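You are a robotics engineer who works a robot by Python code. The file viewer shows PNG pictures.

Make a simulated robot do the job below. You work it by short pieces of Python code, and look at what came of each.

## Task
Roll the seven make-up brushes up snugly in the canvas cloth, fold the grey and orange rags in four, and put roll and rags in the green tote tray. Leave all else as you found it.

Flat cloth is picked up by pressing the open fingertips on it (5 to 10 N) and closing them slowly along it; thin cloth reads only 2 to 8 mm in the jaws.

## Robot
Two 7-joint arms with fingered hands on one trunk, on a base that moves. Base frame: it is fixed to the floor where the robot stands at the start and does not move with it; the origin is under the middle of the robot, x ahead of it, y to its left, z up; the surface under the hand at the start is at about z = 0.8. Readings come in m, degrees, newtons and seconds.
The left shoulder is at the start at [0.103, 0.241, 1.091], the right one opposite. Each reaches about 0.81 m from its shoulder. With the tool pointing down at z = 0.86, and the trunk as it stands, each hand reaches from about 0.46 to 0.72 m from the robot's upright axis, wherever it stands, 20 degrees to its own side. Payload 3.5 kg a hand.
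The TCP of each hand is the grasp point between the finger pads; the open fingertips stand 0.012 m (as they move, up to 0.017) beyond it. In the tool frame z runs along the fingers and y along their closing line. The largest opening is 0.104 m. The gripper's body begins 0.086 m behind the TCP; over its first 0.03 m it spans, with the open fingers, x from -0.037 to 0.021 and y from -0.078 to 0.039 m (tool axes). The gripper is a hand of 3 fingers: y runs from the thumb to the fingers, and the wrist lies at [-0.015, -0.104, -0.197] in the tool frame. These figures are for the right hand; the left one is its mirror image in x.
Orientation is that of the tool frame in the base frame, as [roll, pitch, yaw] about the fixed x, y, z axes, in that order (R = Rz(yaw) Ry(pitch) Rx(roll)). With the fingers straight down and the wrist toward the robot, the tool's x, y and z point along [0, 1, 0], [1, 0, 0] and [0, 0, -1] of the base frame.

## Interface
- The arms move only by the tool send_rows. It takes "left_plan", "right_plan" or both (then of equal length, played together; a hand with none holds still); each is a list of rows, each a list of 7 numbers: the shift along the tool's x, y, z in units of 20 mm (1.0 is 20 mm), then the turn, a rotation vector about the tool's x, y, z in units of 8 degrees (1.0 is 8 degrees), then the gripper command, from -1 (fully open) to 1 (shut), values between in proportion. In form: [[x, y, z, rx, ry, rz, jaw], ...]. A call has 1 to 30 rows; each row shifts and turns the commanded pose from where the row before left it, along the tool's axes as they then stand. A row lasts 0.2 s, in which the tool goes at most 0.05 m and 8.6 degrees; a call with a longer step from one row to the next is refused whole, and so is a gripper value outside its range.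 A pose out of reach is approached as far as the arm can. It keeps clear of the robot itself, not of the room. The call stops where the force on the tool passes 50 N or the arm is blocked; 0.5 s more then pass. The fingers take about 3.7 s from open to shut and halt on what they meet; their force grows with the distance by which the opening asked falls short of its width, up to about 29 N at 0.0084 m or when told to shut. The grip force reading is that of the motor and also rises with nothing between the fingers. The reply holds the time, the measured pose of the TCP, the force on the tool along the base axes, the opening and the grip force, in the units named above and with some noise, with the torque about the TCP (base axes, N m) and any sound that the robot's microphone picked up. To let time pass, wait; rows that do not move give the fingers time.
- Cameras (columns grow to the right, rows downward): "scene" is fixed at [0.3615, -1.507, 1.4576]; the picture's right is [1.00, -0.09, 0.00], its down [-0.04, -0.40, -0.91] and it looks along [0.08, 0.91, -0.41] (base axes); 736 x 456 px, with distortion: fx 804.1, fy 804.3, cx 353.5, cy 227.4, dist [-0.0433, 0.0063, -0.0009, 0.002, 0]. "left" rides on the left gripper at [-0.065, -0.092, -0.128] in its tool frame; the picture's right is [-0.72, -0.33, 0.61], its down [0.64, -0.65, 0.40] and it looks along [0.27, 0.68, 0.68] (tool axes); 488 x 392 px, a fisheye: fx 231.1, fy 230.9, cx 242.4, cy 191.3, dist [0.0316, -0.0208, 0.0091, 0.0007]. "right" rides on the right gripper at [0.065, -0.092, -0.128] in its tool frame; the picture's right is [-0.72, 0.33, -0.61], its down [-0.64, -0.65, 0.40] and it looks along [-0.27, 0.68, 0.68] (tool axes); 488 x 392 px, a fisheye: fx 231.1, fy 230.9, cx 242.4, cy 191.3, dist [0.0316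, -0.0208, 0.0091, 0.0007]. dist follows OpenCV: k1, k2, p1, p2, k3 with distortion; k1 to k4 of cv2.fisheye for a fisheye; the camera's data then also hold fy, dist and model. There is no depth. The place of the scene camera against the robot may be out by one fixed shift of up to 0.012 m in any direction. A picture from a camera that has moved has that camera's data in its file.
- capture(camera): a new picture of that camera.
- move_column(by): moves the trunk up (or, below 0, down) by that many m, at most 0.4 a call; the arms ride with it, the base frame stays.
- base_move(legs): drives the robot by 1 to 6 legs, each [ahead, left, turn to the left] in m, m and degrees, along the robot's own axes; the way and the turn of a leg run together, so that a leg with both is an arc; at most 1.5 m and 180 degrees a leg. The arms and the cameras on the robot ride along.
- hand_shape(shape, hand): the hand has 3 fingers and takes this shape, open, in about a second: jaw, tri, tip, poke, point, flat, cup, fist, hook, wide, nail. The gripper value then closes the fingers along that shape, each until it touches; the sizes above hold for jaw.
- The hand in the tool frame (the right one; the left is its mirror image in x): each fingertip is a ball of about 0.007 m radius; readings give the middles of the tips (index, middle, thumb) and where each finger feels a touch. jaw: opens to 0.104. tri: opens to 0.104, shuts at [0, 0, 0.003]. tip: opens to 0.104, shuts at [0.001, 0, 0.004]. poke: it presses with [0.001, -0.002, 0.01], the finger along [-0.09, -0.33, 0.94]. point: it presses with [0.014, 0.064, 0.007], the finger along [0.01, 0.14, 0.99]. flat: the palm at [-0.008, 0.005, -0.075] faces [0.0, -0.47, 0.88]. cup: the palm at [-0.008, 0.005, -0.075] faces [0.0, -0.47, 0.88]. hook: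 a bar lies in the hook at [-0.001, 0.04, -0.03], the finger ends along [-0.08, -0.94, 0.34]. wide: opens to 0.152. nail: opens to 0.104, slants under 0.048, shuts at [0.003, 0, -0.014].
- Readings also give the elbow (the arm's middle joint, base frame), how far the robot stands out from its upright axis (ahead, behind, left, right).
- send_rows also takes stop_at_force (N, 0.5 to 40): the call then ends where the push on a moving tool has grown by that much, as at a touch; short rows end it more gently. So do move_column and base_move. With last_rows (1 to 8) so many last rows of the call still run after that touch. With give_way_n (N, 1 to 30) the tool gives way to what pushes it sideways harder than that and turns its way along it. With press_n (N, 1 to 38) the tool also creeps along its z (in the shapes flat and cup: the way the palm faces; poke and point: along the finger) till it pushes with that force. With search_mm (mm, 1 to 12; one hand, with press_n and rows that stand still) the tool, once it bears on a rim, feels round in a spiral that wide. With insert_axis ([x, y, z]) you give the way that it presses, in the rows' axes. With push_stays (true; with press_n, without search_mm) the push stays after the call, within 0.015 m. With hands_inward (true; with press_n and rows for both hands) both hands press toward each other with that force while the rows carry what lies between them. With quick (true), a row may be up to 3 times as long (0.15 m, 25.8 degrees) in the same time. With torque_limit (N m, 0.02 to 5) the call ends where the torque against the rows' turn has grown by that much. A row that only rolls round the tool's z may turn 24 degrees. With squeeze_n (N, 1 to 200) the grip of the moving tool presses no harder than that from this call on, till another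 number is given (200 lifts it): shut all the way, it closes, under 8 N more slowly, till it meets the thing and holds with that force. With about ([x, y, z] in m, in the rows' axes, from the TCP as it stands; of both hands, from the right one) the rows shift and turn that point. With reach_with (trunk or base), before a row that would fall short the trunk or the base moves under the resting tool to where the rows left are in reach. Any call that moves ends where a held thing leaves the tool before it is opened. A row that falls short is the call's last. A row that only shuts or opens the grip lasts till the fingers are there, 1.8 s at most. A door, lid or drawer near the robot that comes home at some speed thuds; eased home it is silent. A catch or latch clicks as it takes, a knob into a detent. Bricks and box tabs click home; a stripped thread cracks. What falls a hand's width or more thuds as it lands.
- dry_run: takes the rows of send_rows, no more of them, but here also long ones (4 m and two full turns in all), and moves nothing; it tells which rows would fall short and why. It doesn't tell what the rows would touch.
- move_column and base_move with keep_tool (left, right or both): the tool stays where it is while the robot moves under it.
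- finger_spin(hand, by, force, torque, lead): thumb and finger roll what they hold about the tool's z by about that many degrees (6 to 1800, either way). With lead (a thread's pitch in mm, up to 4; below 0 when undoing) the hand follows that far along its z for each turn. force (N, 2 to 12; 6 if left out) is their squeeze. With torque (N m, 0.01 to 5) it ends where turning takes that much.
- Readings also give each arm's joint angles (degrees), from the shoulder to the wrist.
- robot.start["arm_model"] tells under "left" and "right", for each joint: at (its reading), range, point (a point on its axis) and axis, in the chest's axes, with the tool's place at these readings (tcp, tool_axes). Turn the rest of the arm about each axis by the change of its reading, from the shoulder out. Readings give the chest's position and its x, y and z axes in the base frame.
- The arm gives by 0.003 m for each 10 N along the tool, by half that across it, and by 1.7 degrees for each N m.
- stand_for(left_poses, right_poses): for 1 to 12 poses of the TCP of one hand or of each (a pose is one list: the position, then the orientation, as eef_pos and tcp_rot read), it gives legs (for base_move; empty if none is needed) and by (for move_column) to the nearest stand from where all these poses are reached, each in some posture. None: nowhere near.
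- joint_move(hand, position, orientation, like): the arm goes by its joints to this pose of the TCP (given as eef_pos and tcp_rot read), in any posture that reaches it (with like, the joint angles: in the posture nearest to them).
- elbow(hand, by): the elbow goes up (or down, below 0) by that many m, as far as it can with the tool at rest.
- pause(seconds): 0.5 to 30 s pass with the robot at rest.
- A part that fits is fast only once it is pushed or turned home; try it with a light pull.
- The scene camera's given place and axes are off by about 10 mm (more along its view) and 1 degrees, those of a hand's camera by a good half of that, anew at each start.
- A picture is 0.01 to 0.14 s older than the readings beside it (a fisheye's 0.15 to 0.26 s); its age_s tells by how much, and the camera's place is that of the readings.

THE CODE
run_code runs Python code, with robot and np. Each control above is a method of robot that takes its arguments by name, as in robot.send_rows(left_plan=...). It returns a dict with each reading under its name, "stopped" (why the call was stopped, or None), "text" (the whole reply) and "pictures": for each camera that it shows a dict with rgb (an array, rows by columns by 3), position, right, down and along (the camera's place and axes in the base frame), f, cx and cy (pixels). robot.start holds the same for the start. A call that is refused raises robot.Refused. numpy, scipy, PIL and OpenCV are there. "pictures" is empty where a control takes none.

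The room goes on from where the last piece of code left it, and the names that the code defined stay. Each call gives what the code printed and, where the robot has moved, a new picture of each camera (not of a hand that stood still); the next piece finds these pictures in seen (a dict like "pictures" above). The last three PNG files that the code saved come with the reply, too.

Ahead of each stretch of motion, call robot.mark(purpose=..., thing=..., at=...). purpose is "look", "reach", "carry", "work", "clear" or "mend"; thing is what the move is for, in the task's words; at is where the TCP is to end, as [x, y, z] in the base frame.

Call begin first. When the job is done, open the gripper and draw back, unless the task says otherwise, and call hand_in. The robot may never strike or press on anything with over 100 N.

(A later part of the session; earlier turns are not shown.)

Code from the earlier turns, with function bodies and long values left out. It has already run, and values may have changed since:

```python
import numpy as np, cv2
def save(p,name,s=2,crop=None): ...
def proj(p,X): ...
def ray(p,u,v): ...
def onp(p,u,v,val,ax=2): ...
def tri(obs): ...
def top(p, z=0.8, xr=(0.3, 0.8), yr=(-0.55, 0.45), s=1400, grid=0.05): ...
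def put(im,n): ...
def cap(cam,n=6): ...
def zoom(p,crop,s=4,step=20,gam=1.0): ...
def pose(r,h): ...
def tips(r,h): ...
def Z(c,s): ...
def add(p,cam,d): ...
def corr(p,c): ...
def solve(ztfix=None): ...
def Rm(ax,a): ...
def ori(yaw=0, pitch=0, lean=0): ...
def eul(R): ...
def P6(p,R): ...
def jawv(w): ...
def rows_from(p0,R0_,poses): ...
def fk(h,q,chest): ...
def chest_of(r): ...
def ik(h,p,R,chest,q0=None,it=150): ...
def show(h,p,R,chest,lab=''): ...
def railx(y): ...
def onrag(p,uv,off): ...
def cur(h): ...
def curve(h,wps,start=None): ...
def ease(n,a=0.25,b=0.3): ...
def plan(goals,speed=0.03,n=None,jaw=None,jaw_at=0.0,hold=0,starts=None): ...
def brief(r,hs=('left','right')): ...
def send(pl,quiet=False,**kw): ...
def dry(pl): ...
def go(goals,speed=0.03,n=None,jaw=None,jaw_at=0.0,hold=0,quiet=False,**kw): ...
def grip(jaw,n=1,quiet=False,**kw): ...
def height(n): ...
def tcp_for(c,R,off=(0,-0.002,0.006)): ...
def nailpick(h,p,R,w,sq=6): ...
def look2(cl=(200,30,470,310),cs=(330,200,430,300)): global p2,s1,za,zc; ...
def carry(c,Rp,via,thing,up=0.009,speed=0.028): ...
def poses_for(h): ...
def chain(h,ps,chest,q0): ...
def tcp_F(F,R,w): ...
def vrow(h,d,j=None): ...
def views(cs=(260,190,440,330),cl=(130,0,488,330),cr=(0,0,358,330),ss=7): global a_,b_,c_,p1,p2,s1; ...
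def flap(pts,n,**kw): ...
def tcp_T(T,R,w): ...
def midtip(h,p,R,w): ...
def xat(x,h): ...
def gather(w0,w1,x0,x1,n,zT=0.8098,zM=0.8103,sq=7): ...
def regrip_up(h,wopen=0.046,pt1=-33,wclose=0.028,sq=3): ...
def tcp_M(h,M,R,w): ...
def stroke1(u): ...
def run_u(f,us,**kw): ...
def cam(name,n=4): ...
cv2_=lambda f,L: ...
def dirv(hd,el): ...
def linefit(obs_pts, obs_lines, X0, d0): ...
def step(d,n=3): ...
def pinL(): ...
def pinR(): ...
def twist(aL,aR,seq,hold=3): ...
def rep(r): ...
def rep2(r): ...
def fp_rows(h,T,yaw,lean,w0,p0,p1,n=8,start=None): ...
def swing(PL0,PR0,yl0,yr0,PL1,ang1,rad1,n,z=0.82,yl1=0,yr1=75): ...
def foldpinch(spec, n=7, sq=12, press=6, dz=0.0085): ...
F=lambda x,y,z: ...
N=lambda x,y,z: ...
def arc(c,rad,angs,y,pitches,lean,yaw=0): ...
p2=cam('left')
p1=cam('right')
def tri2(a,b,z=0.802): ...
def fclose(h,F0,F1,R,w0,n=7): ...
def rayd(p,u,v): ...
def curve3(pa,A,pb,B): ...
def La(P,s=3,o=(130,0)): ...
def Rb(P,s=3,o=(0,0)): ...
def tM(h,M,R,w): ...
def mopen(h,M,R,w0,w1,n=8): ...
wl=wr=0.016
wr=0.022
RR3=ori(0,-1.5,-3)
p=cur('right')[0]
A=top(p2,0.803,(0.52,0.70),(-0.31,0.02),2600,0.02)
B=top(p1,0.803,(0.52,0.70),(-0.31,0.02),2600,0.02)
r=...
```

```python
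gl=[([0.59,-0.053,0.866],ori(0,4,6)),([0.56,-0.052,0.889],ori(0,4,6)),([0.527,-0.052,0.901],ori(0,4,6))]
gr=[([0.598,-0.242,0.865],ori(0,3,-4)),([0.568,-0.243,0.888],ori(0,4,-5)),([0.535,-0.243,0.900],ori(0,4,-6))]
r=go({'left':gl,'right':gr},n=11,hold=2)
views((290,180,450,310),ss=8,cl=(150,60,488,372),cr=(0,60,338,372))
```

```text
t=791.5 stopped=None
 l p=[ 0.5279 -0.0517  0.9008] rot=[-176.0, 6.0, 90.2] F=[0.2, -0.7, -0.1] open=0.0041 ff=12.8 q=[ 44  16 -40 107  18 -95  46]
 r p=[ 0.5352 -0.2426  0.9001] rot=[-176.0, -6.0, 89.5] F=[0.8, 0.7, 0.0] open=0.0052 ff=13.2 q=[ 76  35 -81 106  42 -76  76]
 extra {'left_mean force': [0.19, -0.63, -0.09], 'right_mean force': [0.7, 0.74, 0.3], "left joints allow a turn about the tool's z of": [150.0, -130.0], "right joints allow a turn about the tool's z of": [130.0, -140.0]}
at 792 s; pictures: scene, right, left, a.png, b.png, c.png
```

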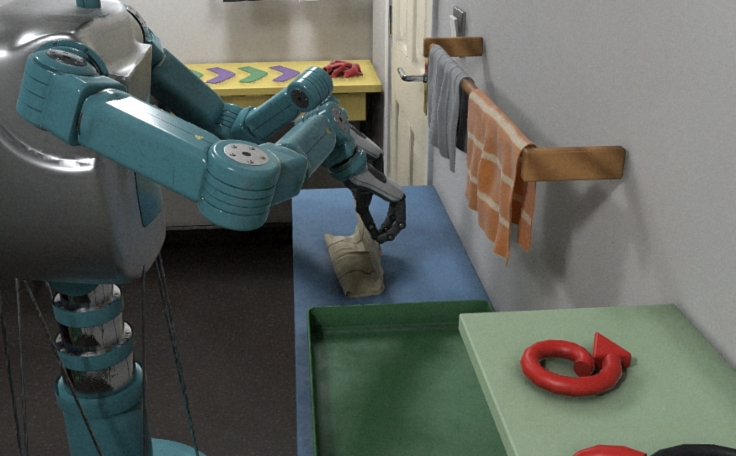

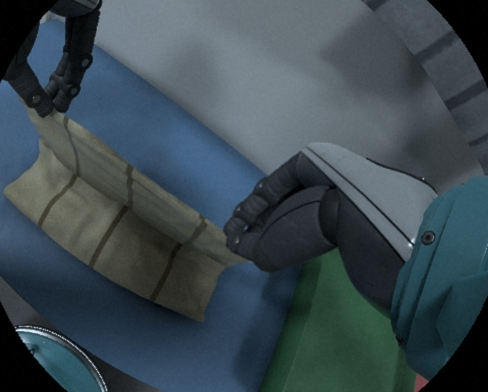

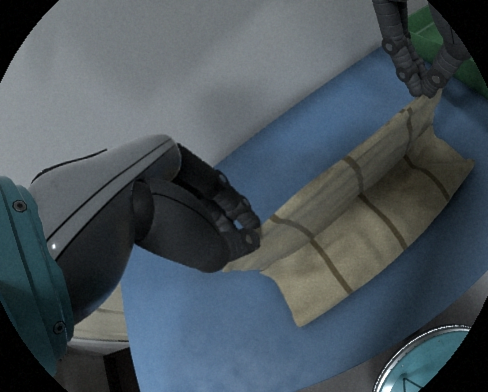

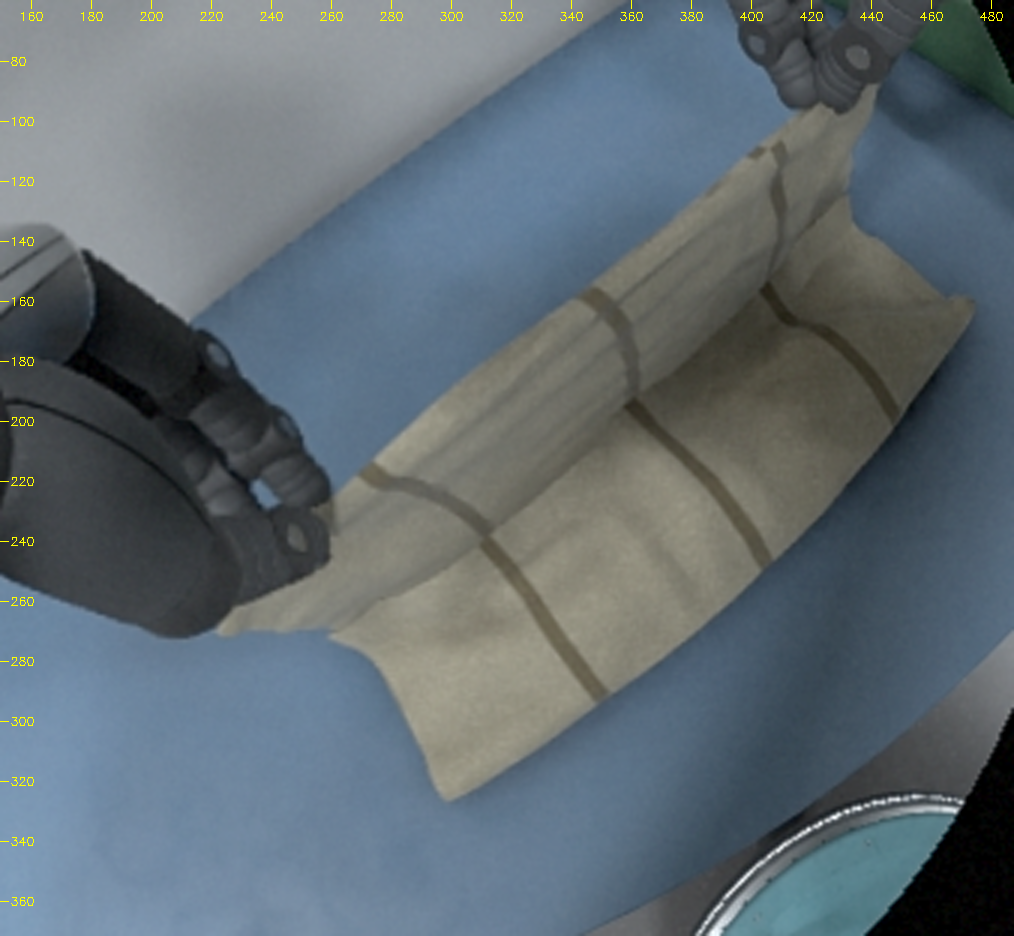

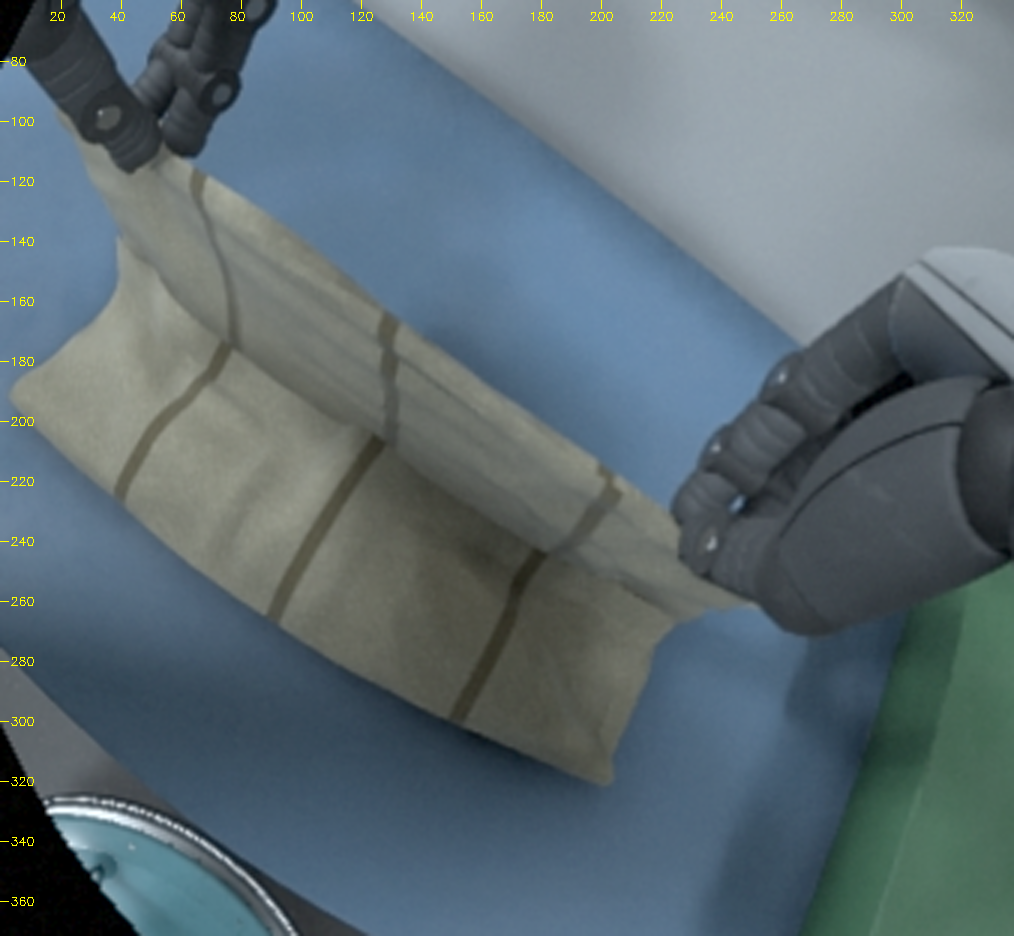

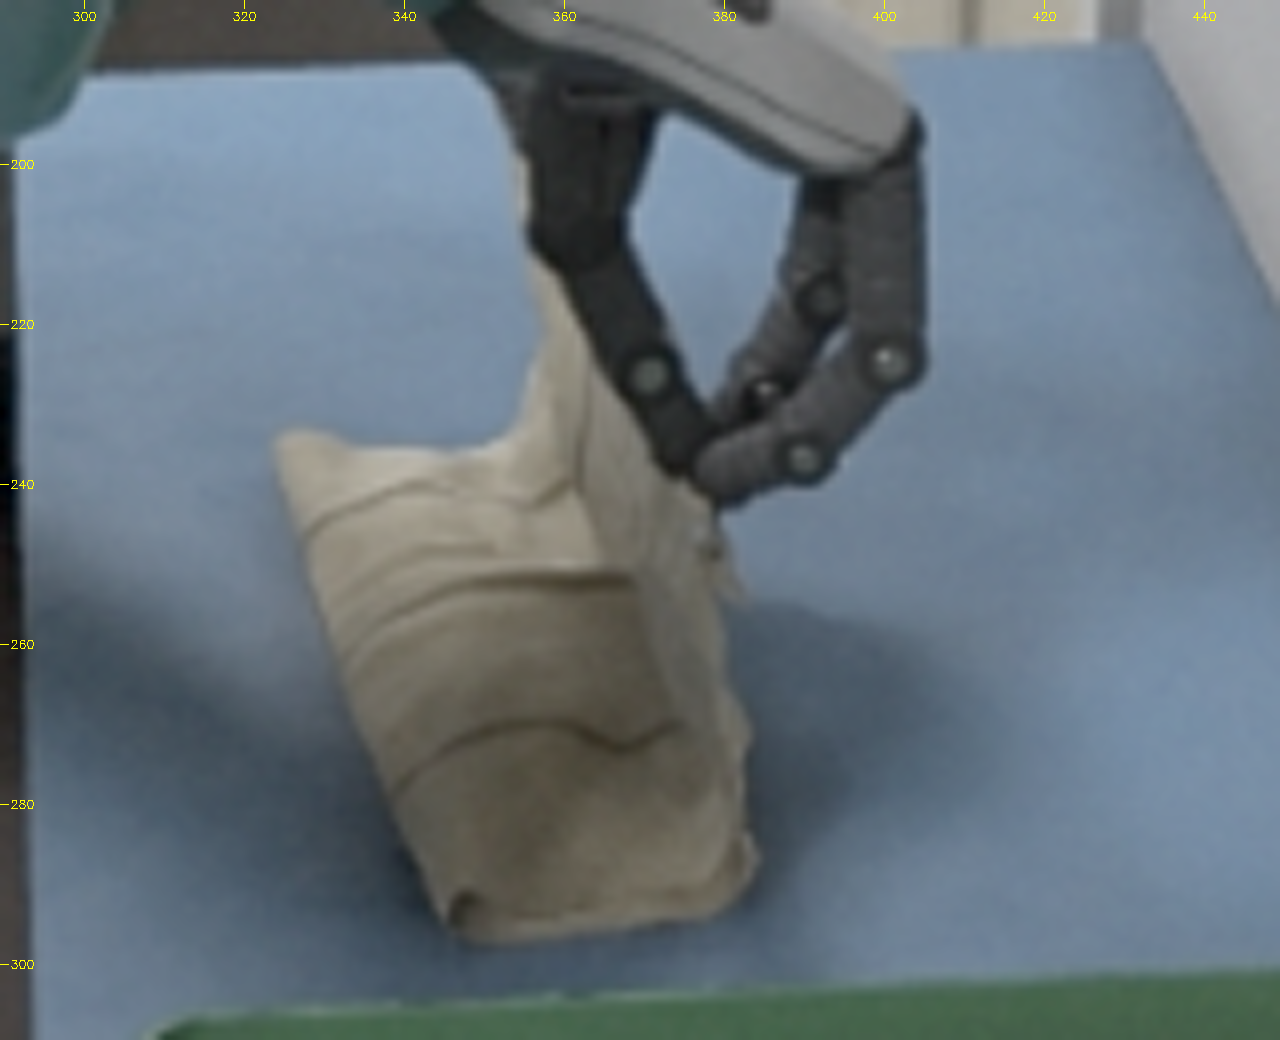

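```python
oL=(150,60);oR=(0,60)
print(curve3(p2,La([(590,292),(622,320),(632,365),(632,400)],3,oL),p1,Rb([(388,315),(387,360),(392,400),(390,440)],3,oR)).round(4))
print(curve3(p2,La([(632,403),(670,440),(710,482),(740,522),(767,566)],3,oL),p1,Rb([(378,440),(345,485),(315,535),(292,578),(272,617)],3,oR)).round(4))
print(curve3(p2,La([(766,288),(790,318),(825,333),(860,365),(895,420)],3,oL),p1,Rb([(538,555),(520,590),(507,630),(485,672),(457,720)],3,oR)).round(4))
print(curve3(p2,La([(485,540),(515,572),(545,620),(575,665),(603,698)],3,oL),p1,Rb([(225,347),(205,380),(165,418),(140,455),(120,495)],3,oR)).round(4))
```

```text
[[ 0.5327 -0.1441  0.8989  0.    ]
 [ 0.5289 -0.1491  0.885   0.0001]
 [ 0.5331 -0.152   0.8506  0.0001]
 [ 0.5375 -0.1522  0.8186  0.    ]]
[[ 0.5335 -0.1498  0.8261  0.    ]
 [ 0.5147 -0.1508  0.8281  0.    ]
 [ 0.4964 -0.1524  0.8265  0.0001]
 [ 0.4817 -0.1534  0.82    0.0001]
 [ 0.4665 -0.154   0.8097  0.    ]]
[[ 0.5369 -0.217   0.8199  0.0002]
 [ 0.5255 -0.2189  0.8118  0.    ]
 [ 0.5103 -0.2201  0.8195  0.0001]
 [ 0.4942 -0.2218  0.8177  0.0001]
 [ 0.474  -0.2235  0.8052  0.0001]]
[[ 0.5271 -0.0842  0.8222  0.0002]
 [ 0.513  -0.0866  0.8193  0.    ]
 [ 0.4935 -0.0865  0.8216  0.    ]
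 [ 0.477  -0.0867  0.8169  0.    ]
 [ 0.4636 -0.0884  0.8127  0.0001]]
at 792 s; pictures: none, as the robot has not moved
```

```python
gl=[([0.505,-0.052,0.911],ori(0,2,6)),([0.478,-0.052,0.911],ori(0,-2,6))]
gr=[([0.514,-0.243,0.911],ori(0,2,-6)),([0.487,-0.243,0.911],ori(0,-2,-6))]
r=go({'left':gl,'right':gr},n=9,hold=2)
views((270,180,430,310),ss=8,cl=(150,60,488,372),cr=(0,60,338,372))
```

```text
t=794.6 stopped=None
 l p=[ 0.4771 -0.0523  0.911 ] rot=[178.2, 6.2, 90.0] F=[0.6, 0.2, 0.3] open=0.0041 ff=13.0 q=[ 38  20 -43 123  12 -99  52]
 r p=[ 0.4873 -0.2428  0.9111] rot=[178.0, -6.1, 90.1] F=[0.4, 0.7, 0.1] open=0.0052 ff=13.2 q=[ 74  40 -84 122  32 -81  86]
 extra {'left_mean force': [0.44, 0.02, 0.39], 'right_mean force': [0.73, 0.37, 0.58], "left joints allow a turn about the tool's z of": [230.0, -20.0], "right joints allow a turn about the tool's z of": [100.0, -230.0]}
at 795 s; pictures: scene, right, left, a.png, b.png, c.png
```

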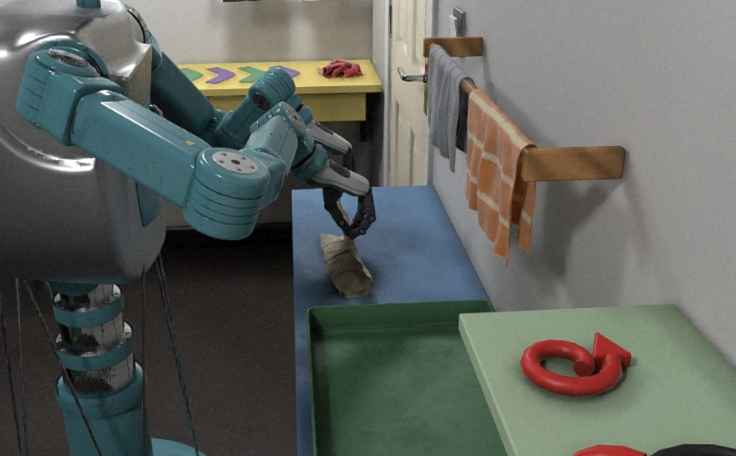

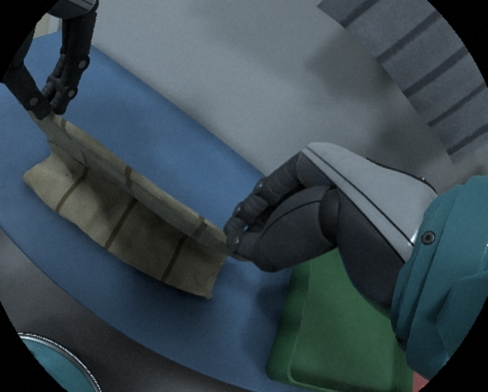

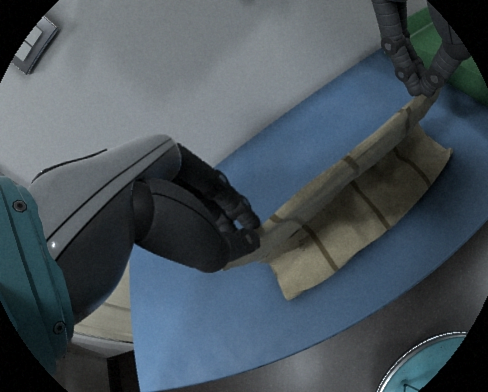

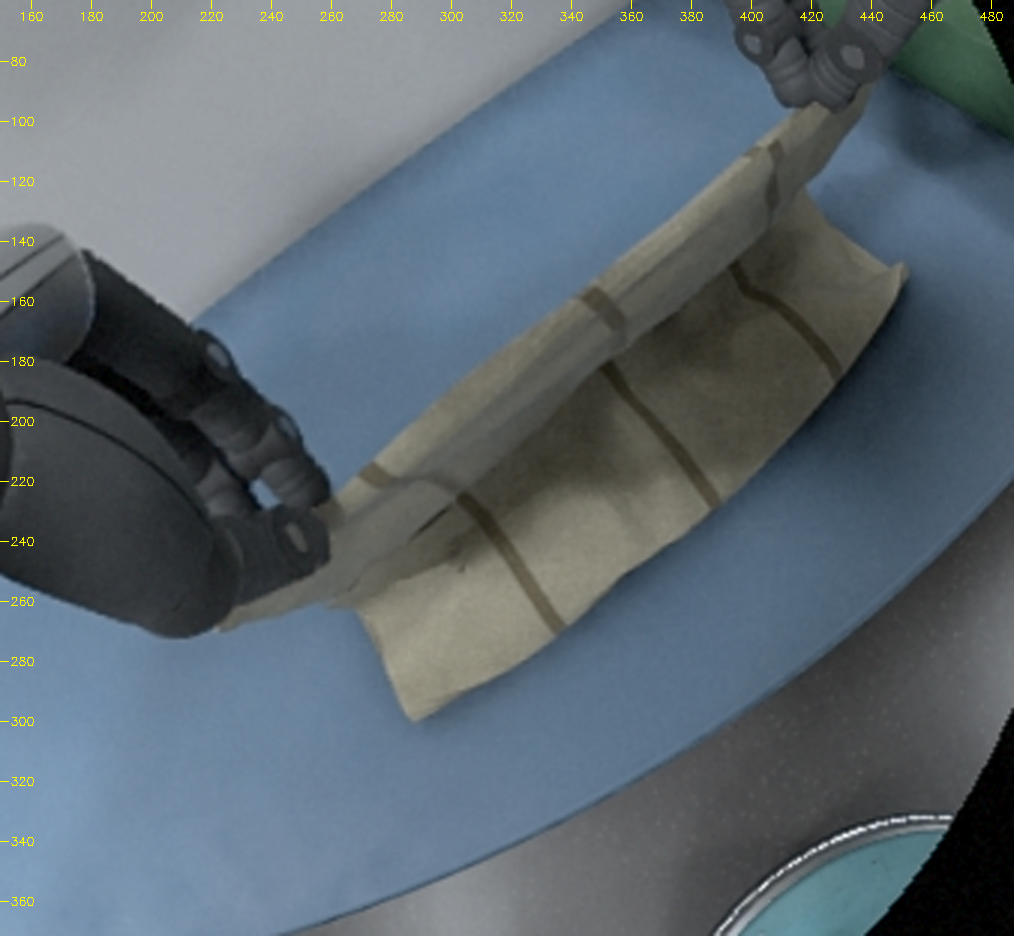

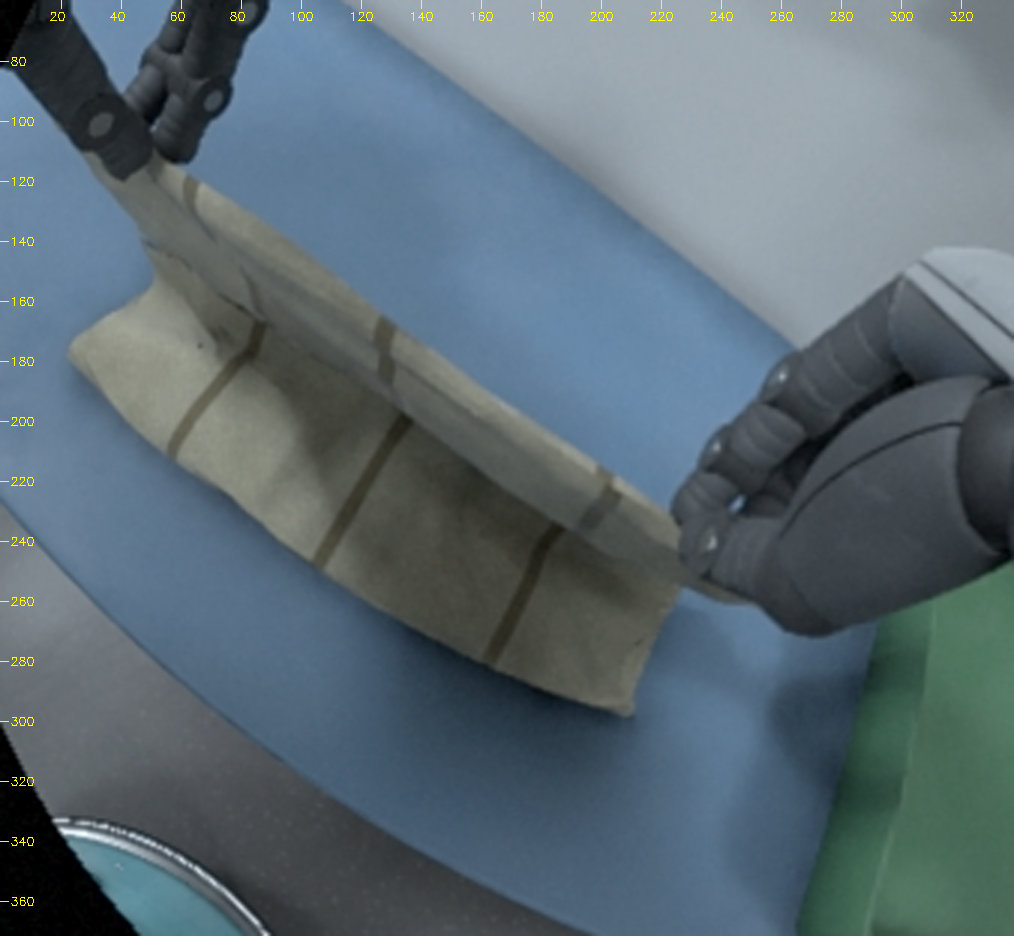

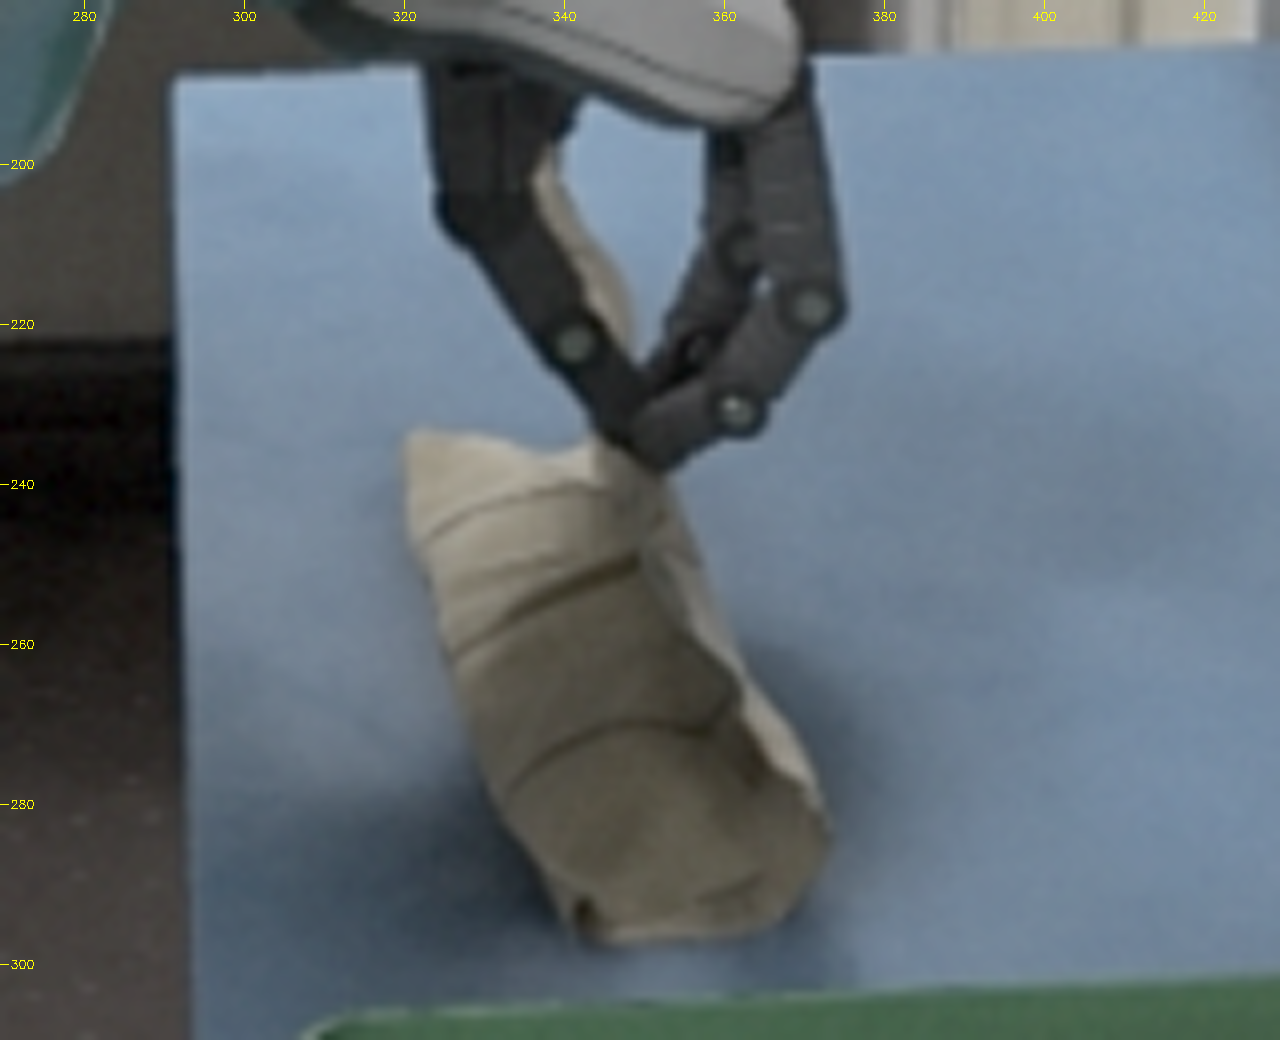

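```python
gl=[([0.452,-0.052,0.895],ori(0,-6,6)),([0.432,-0.052,0.868],ori(0,-10,6)),([0.423,-0.052,0.84],ori(0,-13,6)),([0.425,-0.052,0.8185],ori(0,-14,6))]
gr=[(np.array(p)+[0.009,-0.191,0],ori(0,pt,-6)) for (p,_),pt in zip(gl,[-6,-10,-13,-14])]
pl=plan({'left':gl,'right':gr},n=13,hold=2);print(dry(pl))
r=send(pl)
views((270,180,430,310),ss=8)
```

```text
15 rows: every row is in reach
left fingertips at the last pose, as now bent (base frame): [[0.434, -0.059, 0.817], [0.431, -0.041, 0.817], [0.421, -0.051, 0.816]]
right fingertips at the last pose, as now bent (base frame): [[0.44, -0.237, 0.818], [0.441, -0.254, 0.817], [0.432, -0.244, 0.818]]
every row is in reach
left fingertips at the last pose, as now bent (base frame): [[0.434, -0.059, 0.817], [0.431, -0.041, 0.817], [0.421, -0.051, 0.816]]
right fingertips at the last pose, as now bent (base frame): [[0.44, -0.237, 0.818], [0.441, -0.254, 0.817], [0.432, -0.244, 0.818]]
t=797.5 stopped=stopped in row 9 (right hand): the held thing left the tool; the commanded pose is now the measured one
 l p=[ 0.4244 -0.0522  0.8478] rot=[167.5, 5.8, 88.6] F=[0.6, 1.0, 1.0] open=0.0041 ff=12.8 q=[ 21  28 -53 130 -11 -84  61]
 r p=[ 0.4329 -0.2432  0.8479] rot=[167.7, -5.6, 91.2] F=[0.9, -0.1, 1.6] open=0.0000 ff=6.3 q=[ 62  41 -95 130   1 -84  97]
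 extra {"left joints allow a turn about the tool's z of": [320.0, -60.0], "right joints allow a turn about the tool's z of": [40.0, -90.0], 'stopped in row 9 (right hand)': 'the held thing left the tool; the commanded pose is now the measured one'}
at 798 s; pictures: scene, right, left, a.png, b.png, c.png
```

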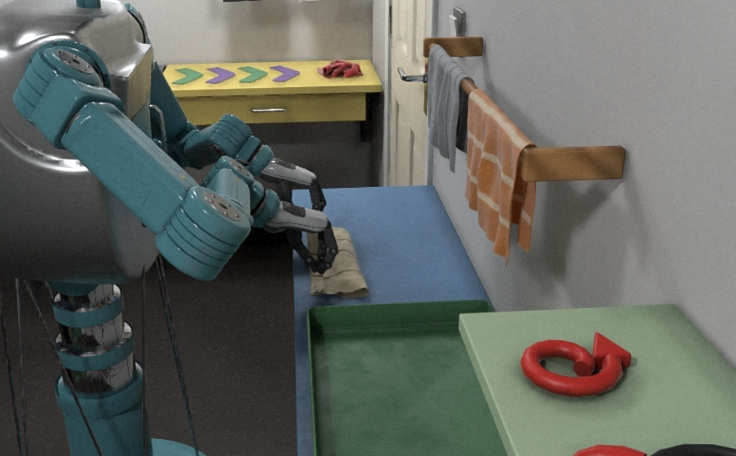

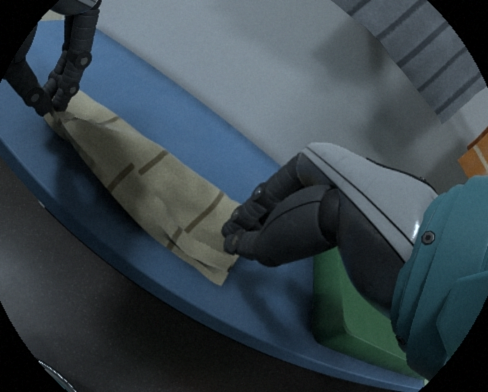

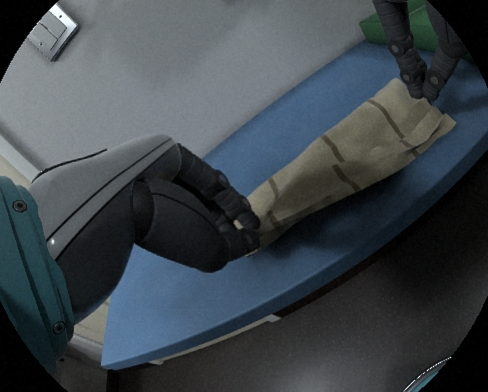

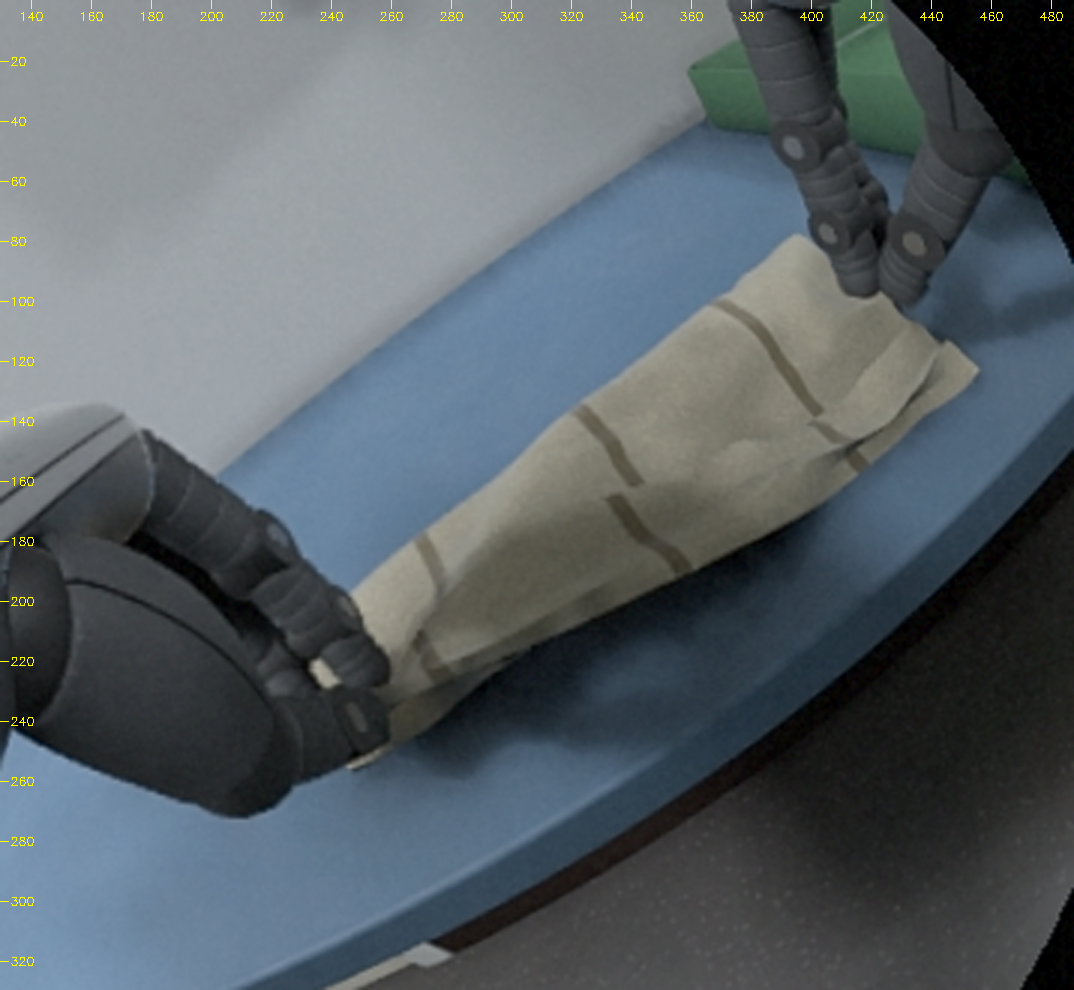

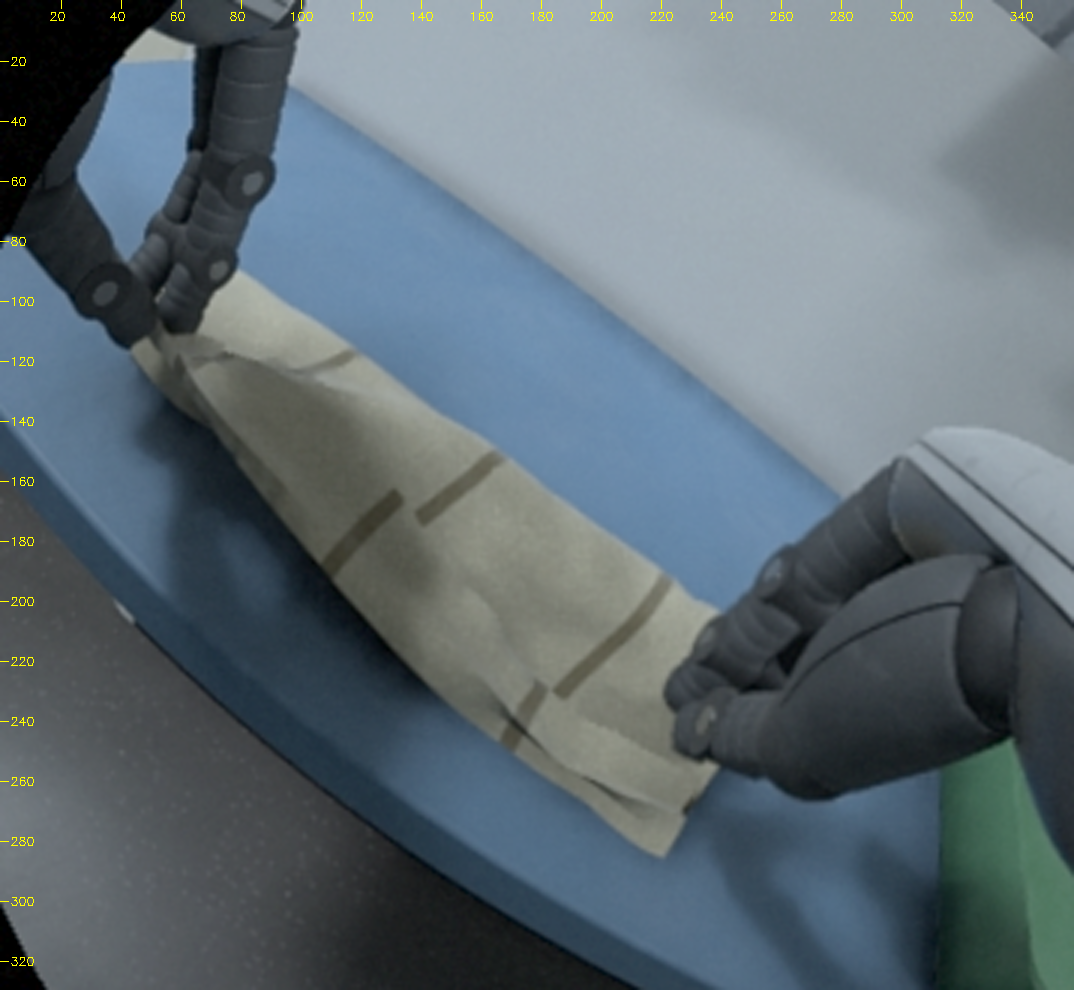

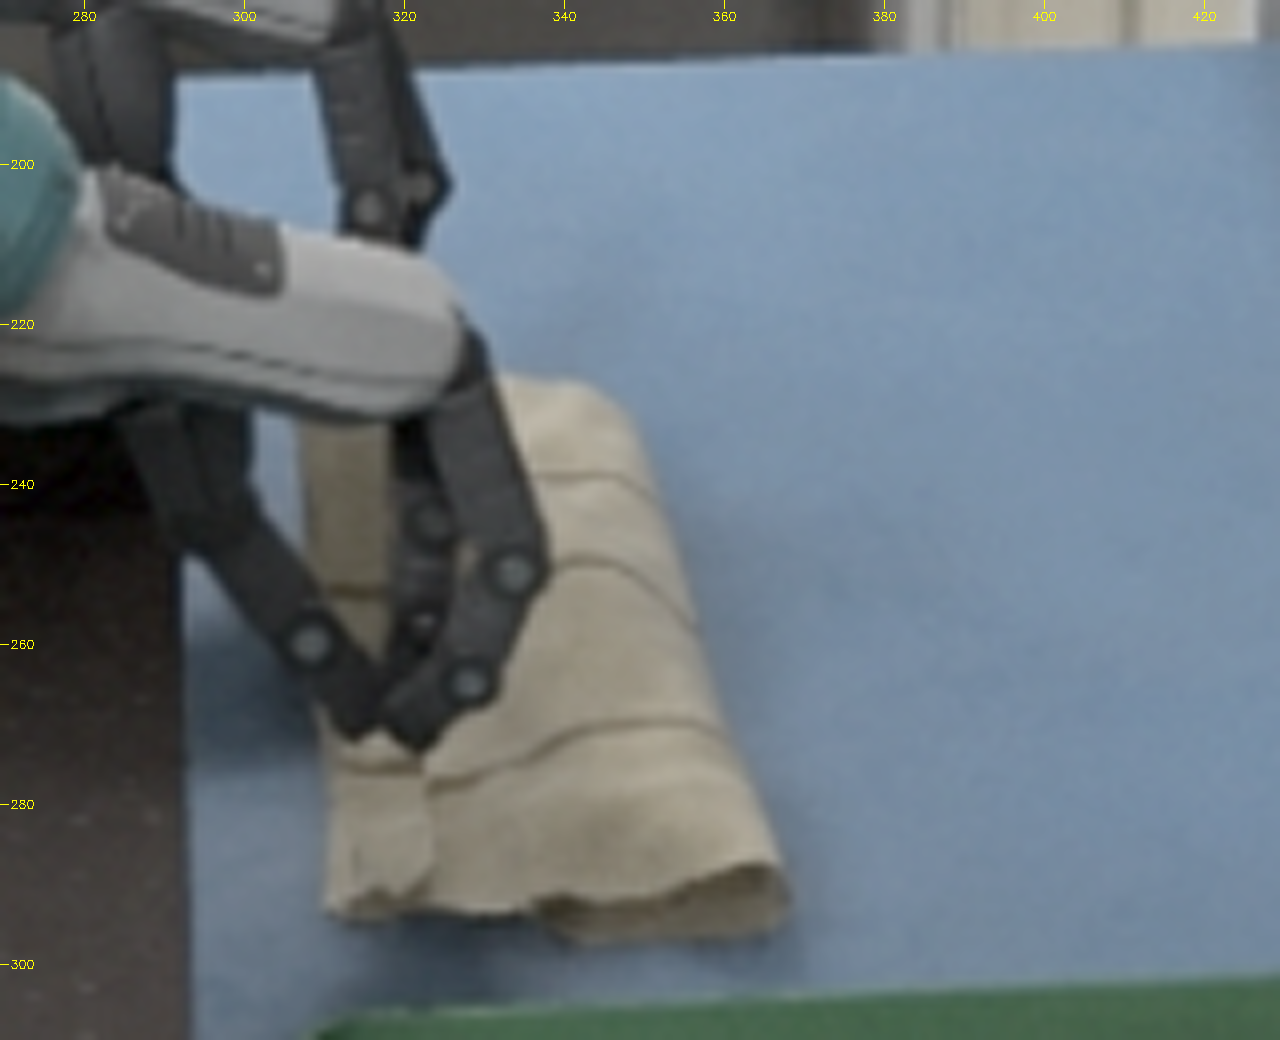

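```python
r=go({'left':[([0.4215,-0.052,0.835],ori(0,-13,6)),([0.4215,-0.052,0.8185],ori(0,-14,6))]},n=5,quiet=True)
r=grip({'left':jawv(0.012)},n=1,quiet=True)
robot.mark(purpose='reach',thing='canvas roll',at=[0.48,-0.095,0.875])
pl=plan({'left':[([0.419,-0.052,0.845],ori(0,-12,6)),([0.44,-0.07,0.878],ori(2,-6,11)),([0.475,-0.093,0.88],ori(3,0,15))],
         'right':[([0.45,-0.225,0.88],ori(2,-6,-11)),([0.483,-0.204,0.88],ori(3,0,-15))]},n=12,jaw={'left':jawv(0.062),'right':jawv(0.062)},jaw_at=0.3,hold=1)
print(dry(pl))
r=send(pl)
views((280,200,400,310),ss=10,cl=(150,60,488,372),cr=(0,60,338,372))
```

```text
13 rows: every row is in reach
left fingertips at the last pose, as now bent (base frame): [[0.488, -0.099, 0.877], [0.487, -0.083, 0.873], [0.461, -0.095, 0.877]]
right fingertips at the last pose, as now bent (base frame): [[0.488, -0.196, 0.878], [0.487, -0.213, 0.873], [0.478, -0.204, 0.877]]
every row is in reach
left fingertips at the last pose, as now bent (base frame): [[0.488, -0.099, 0.877], [0.487, -0.083, 0.873], [0.461, -0.095, 0.877]]
right fingertips at the last pose, as now bent (base frame): [[0.488, -0.196, 0.878], [0.487, -0.213, 0.873], [0.478, -0.204, 0.877]]
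t=805.2 stopped=None
 l p=[ 0.4747 -0.0927  0.8796] rot=[179.9, 15.0, 93.0] F=[0.4, 0.4, 0.5] open=0.0599 ff=0.0 q=[ 32  16 -43 118   9 -90  58]
 r p=[ 0.4833 -0.2036  0.8799] rot=[180.0, -14.8, 92.9] F=[0.1, 0.3, 0.3] open=0.0611 ff=0.0 q=[ 71  38 -86 118  30 -69  88]
 extra {"left joints allow a turn about the tool's z of": [230.0, -40.0], "right joints allow a turn about the tool's z of": [110.0, -50.0]}
at 805 s; pictures: scene, right, left, a.png, b.png, c.png
```

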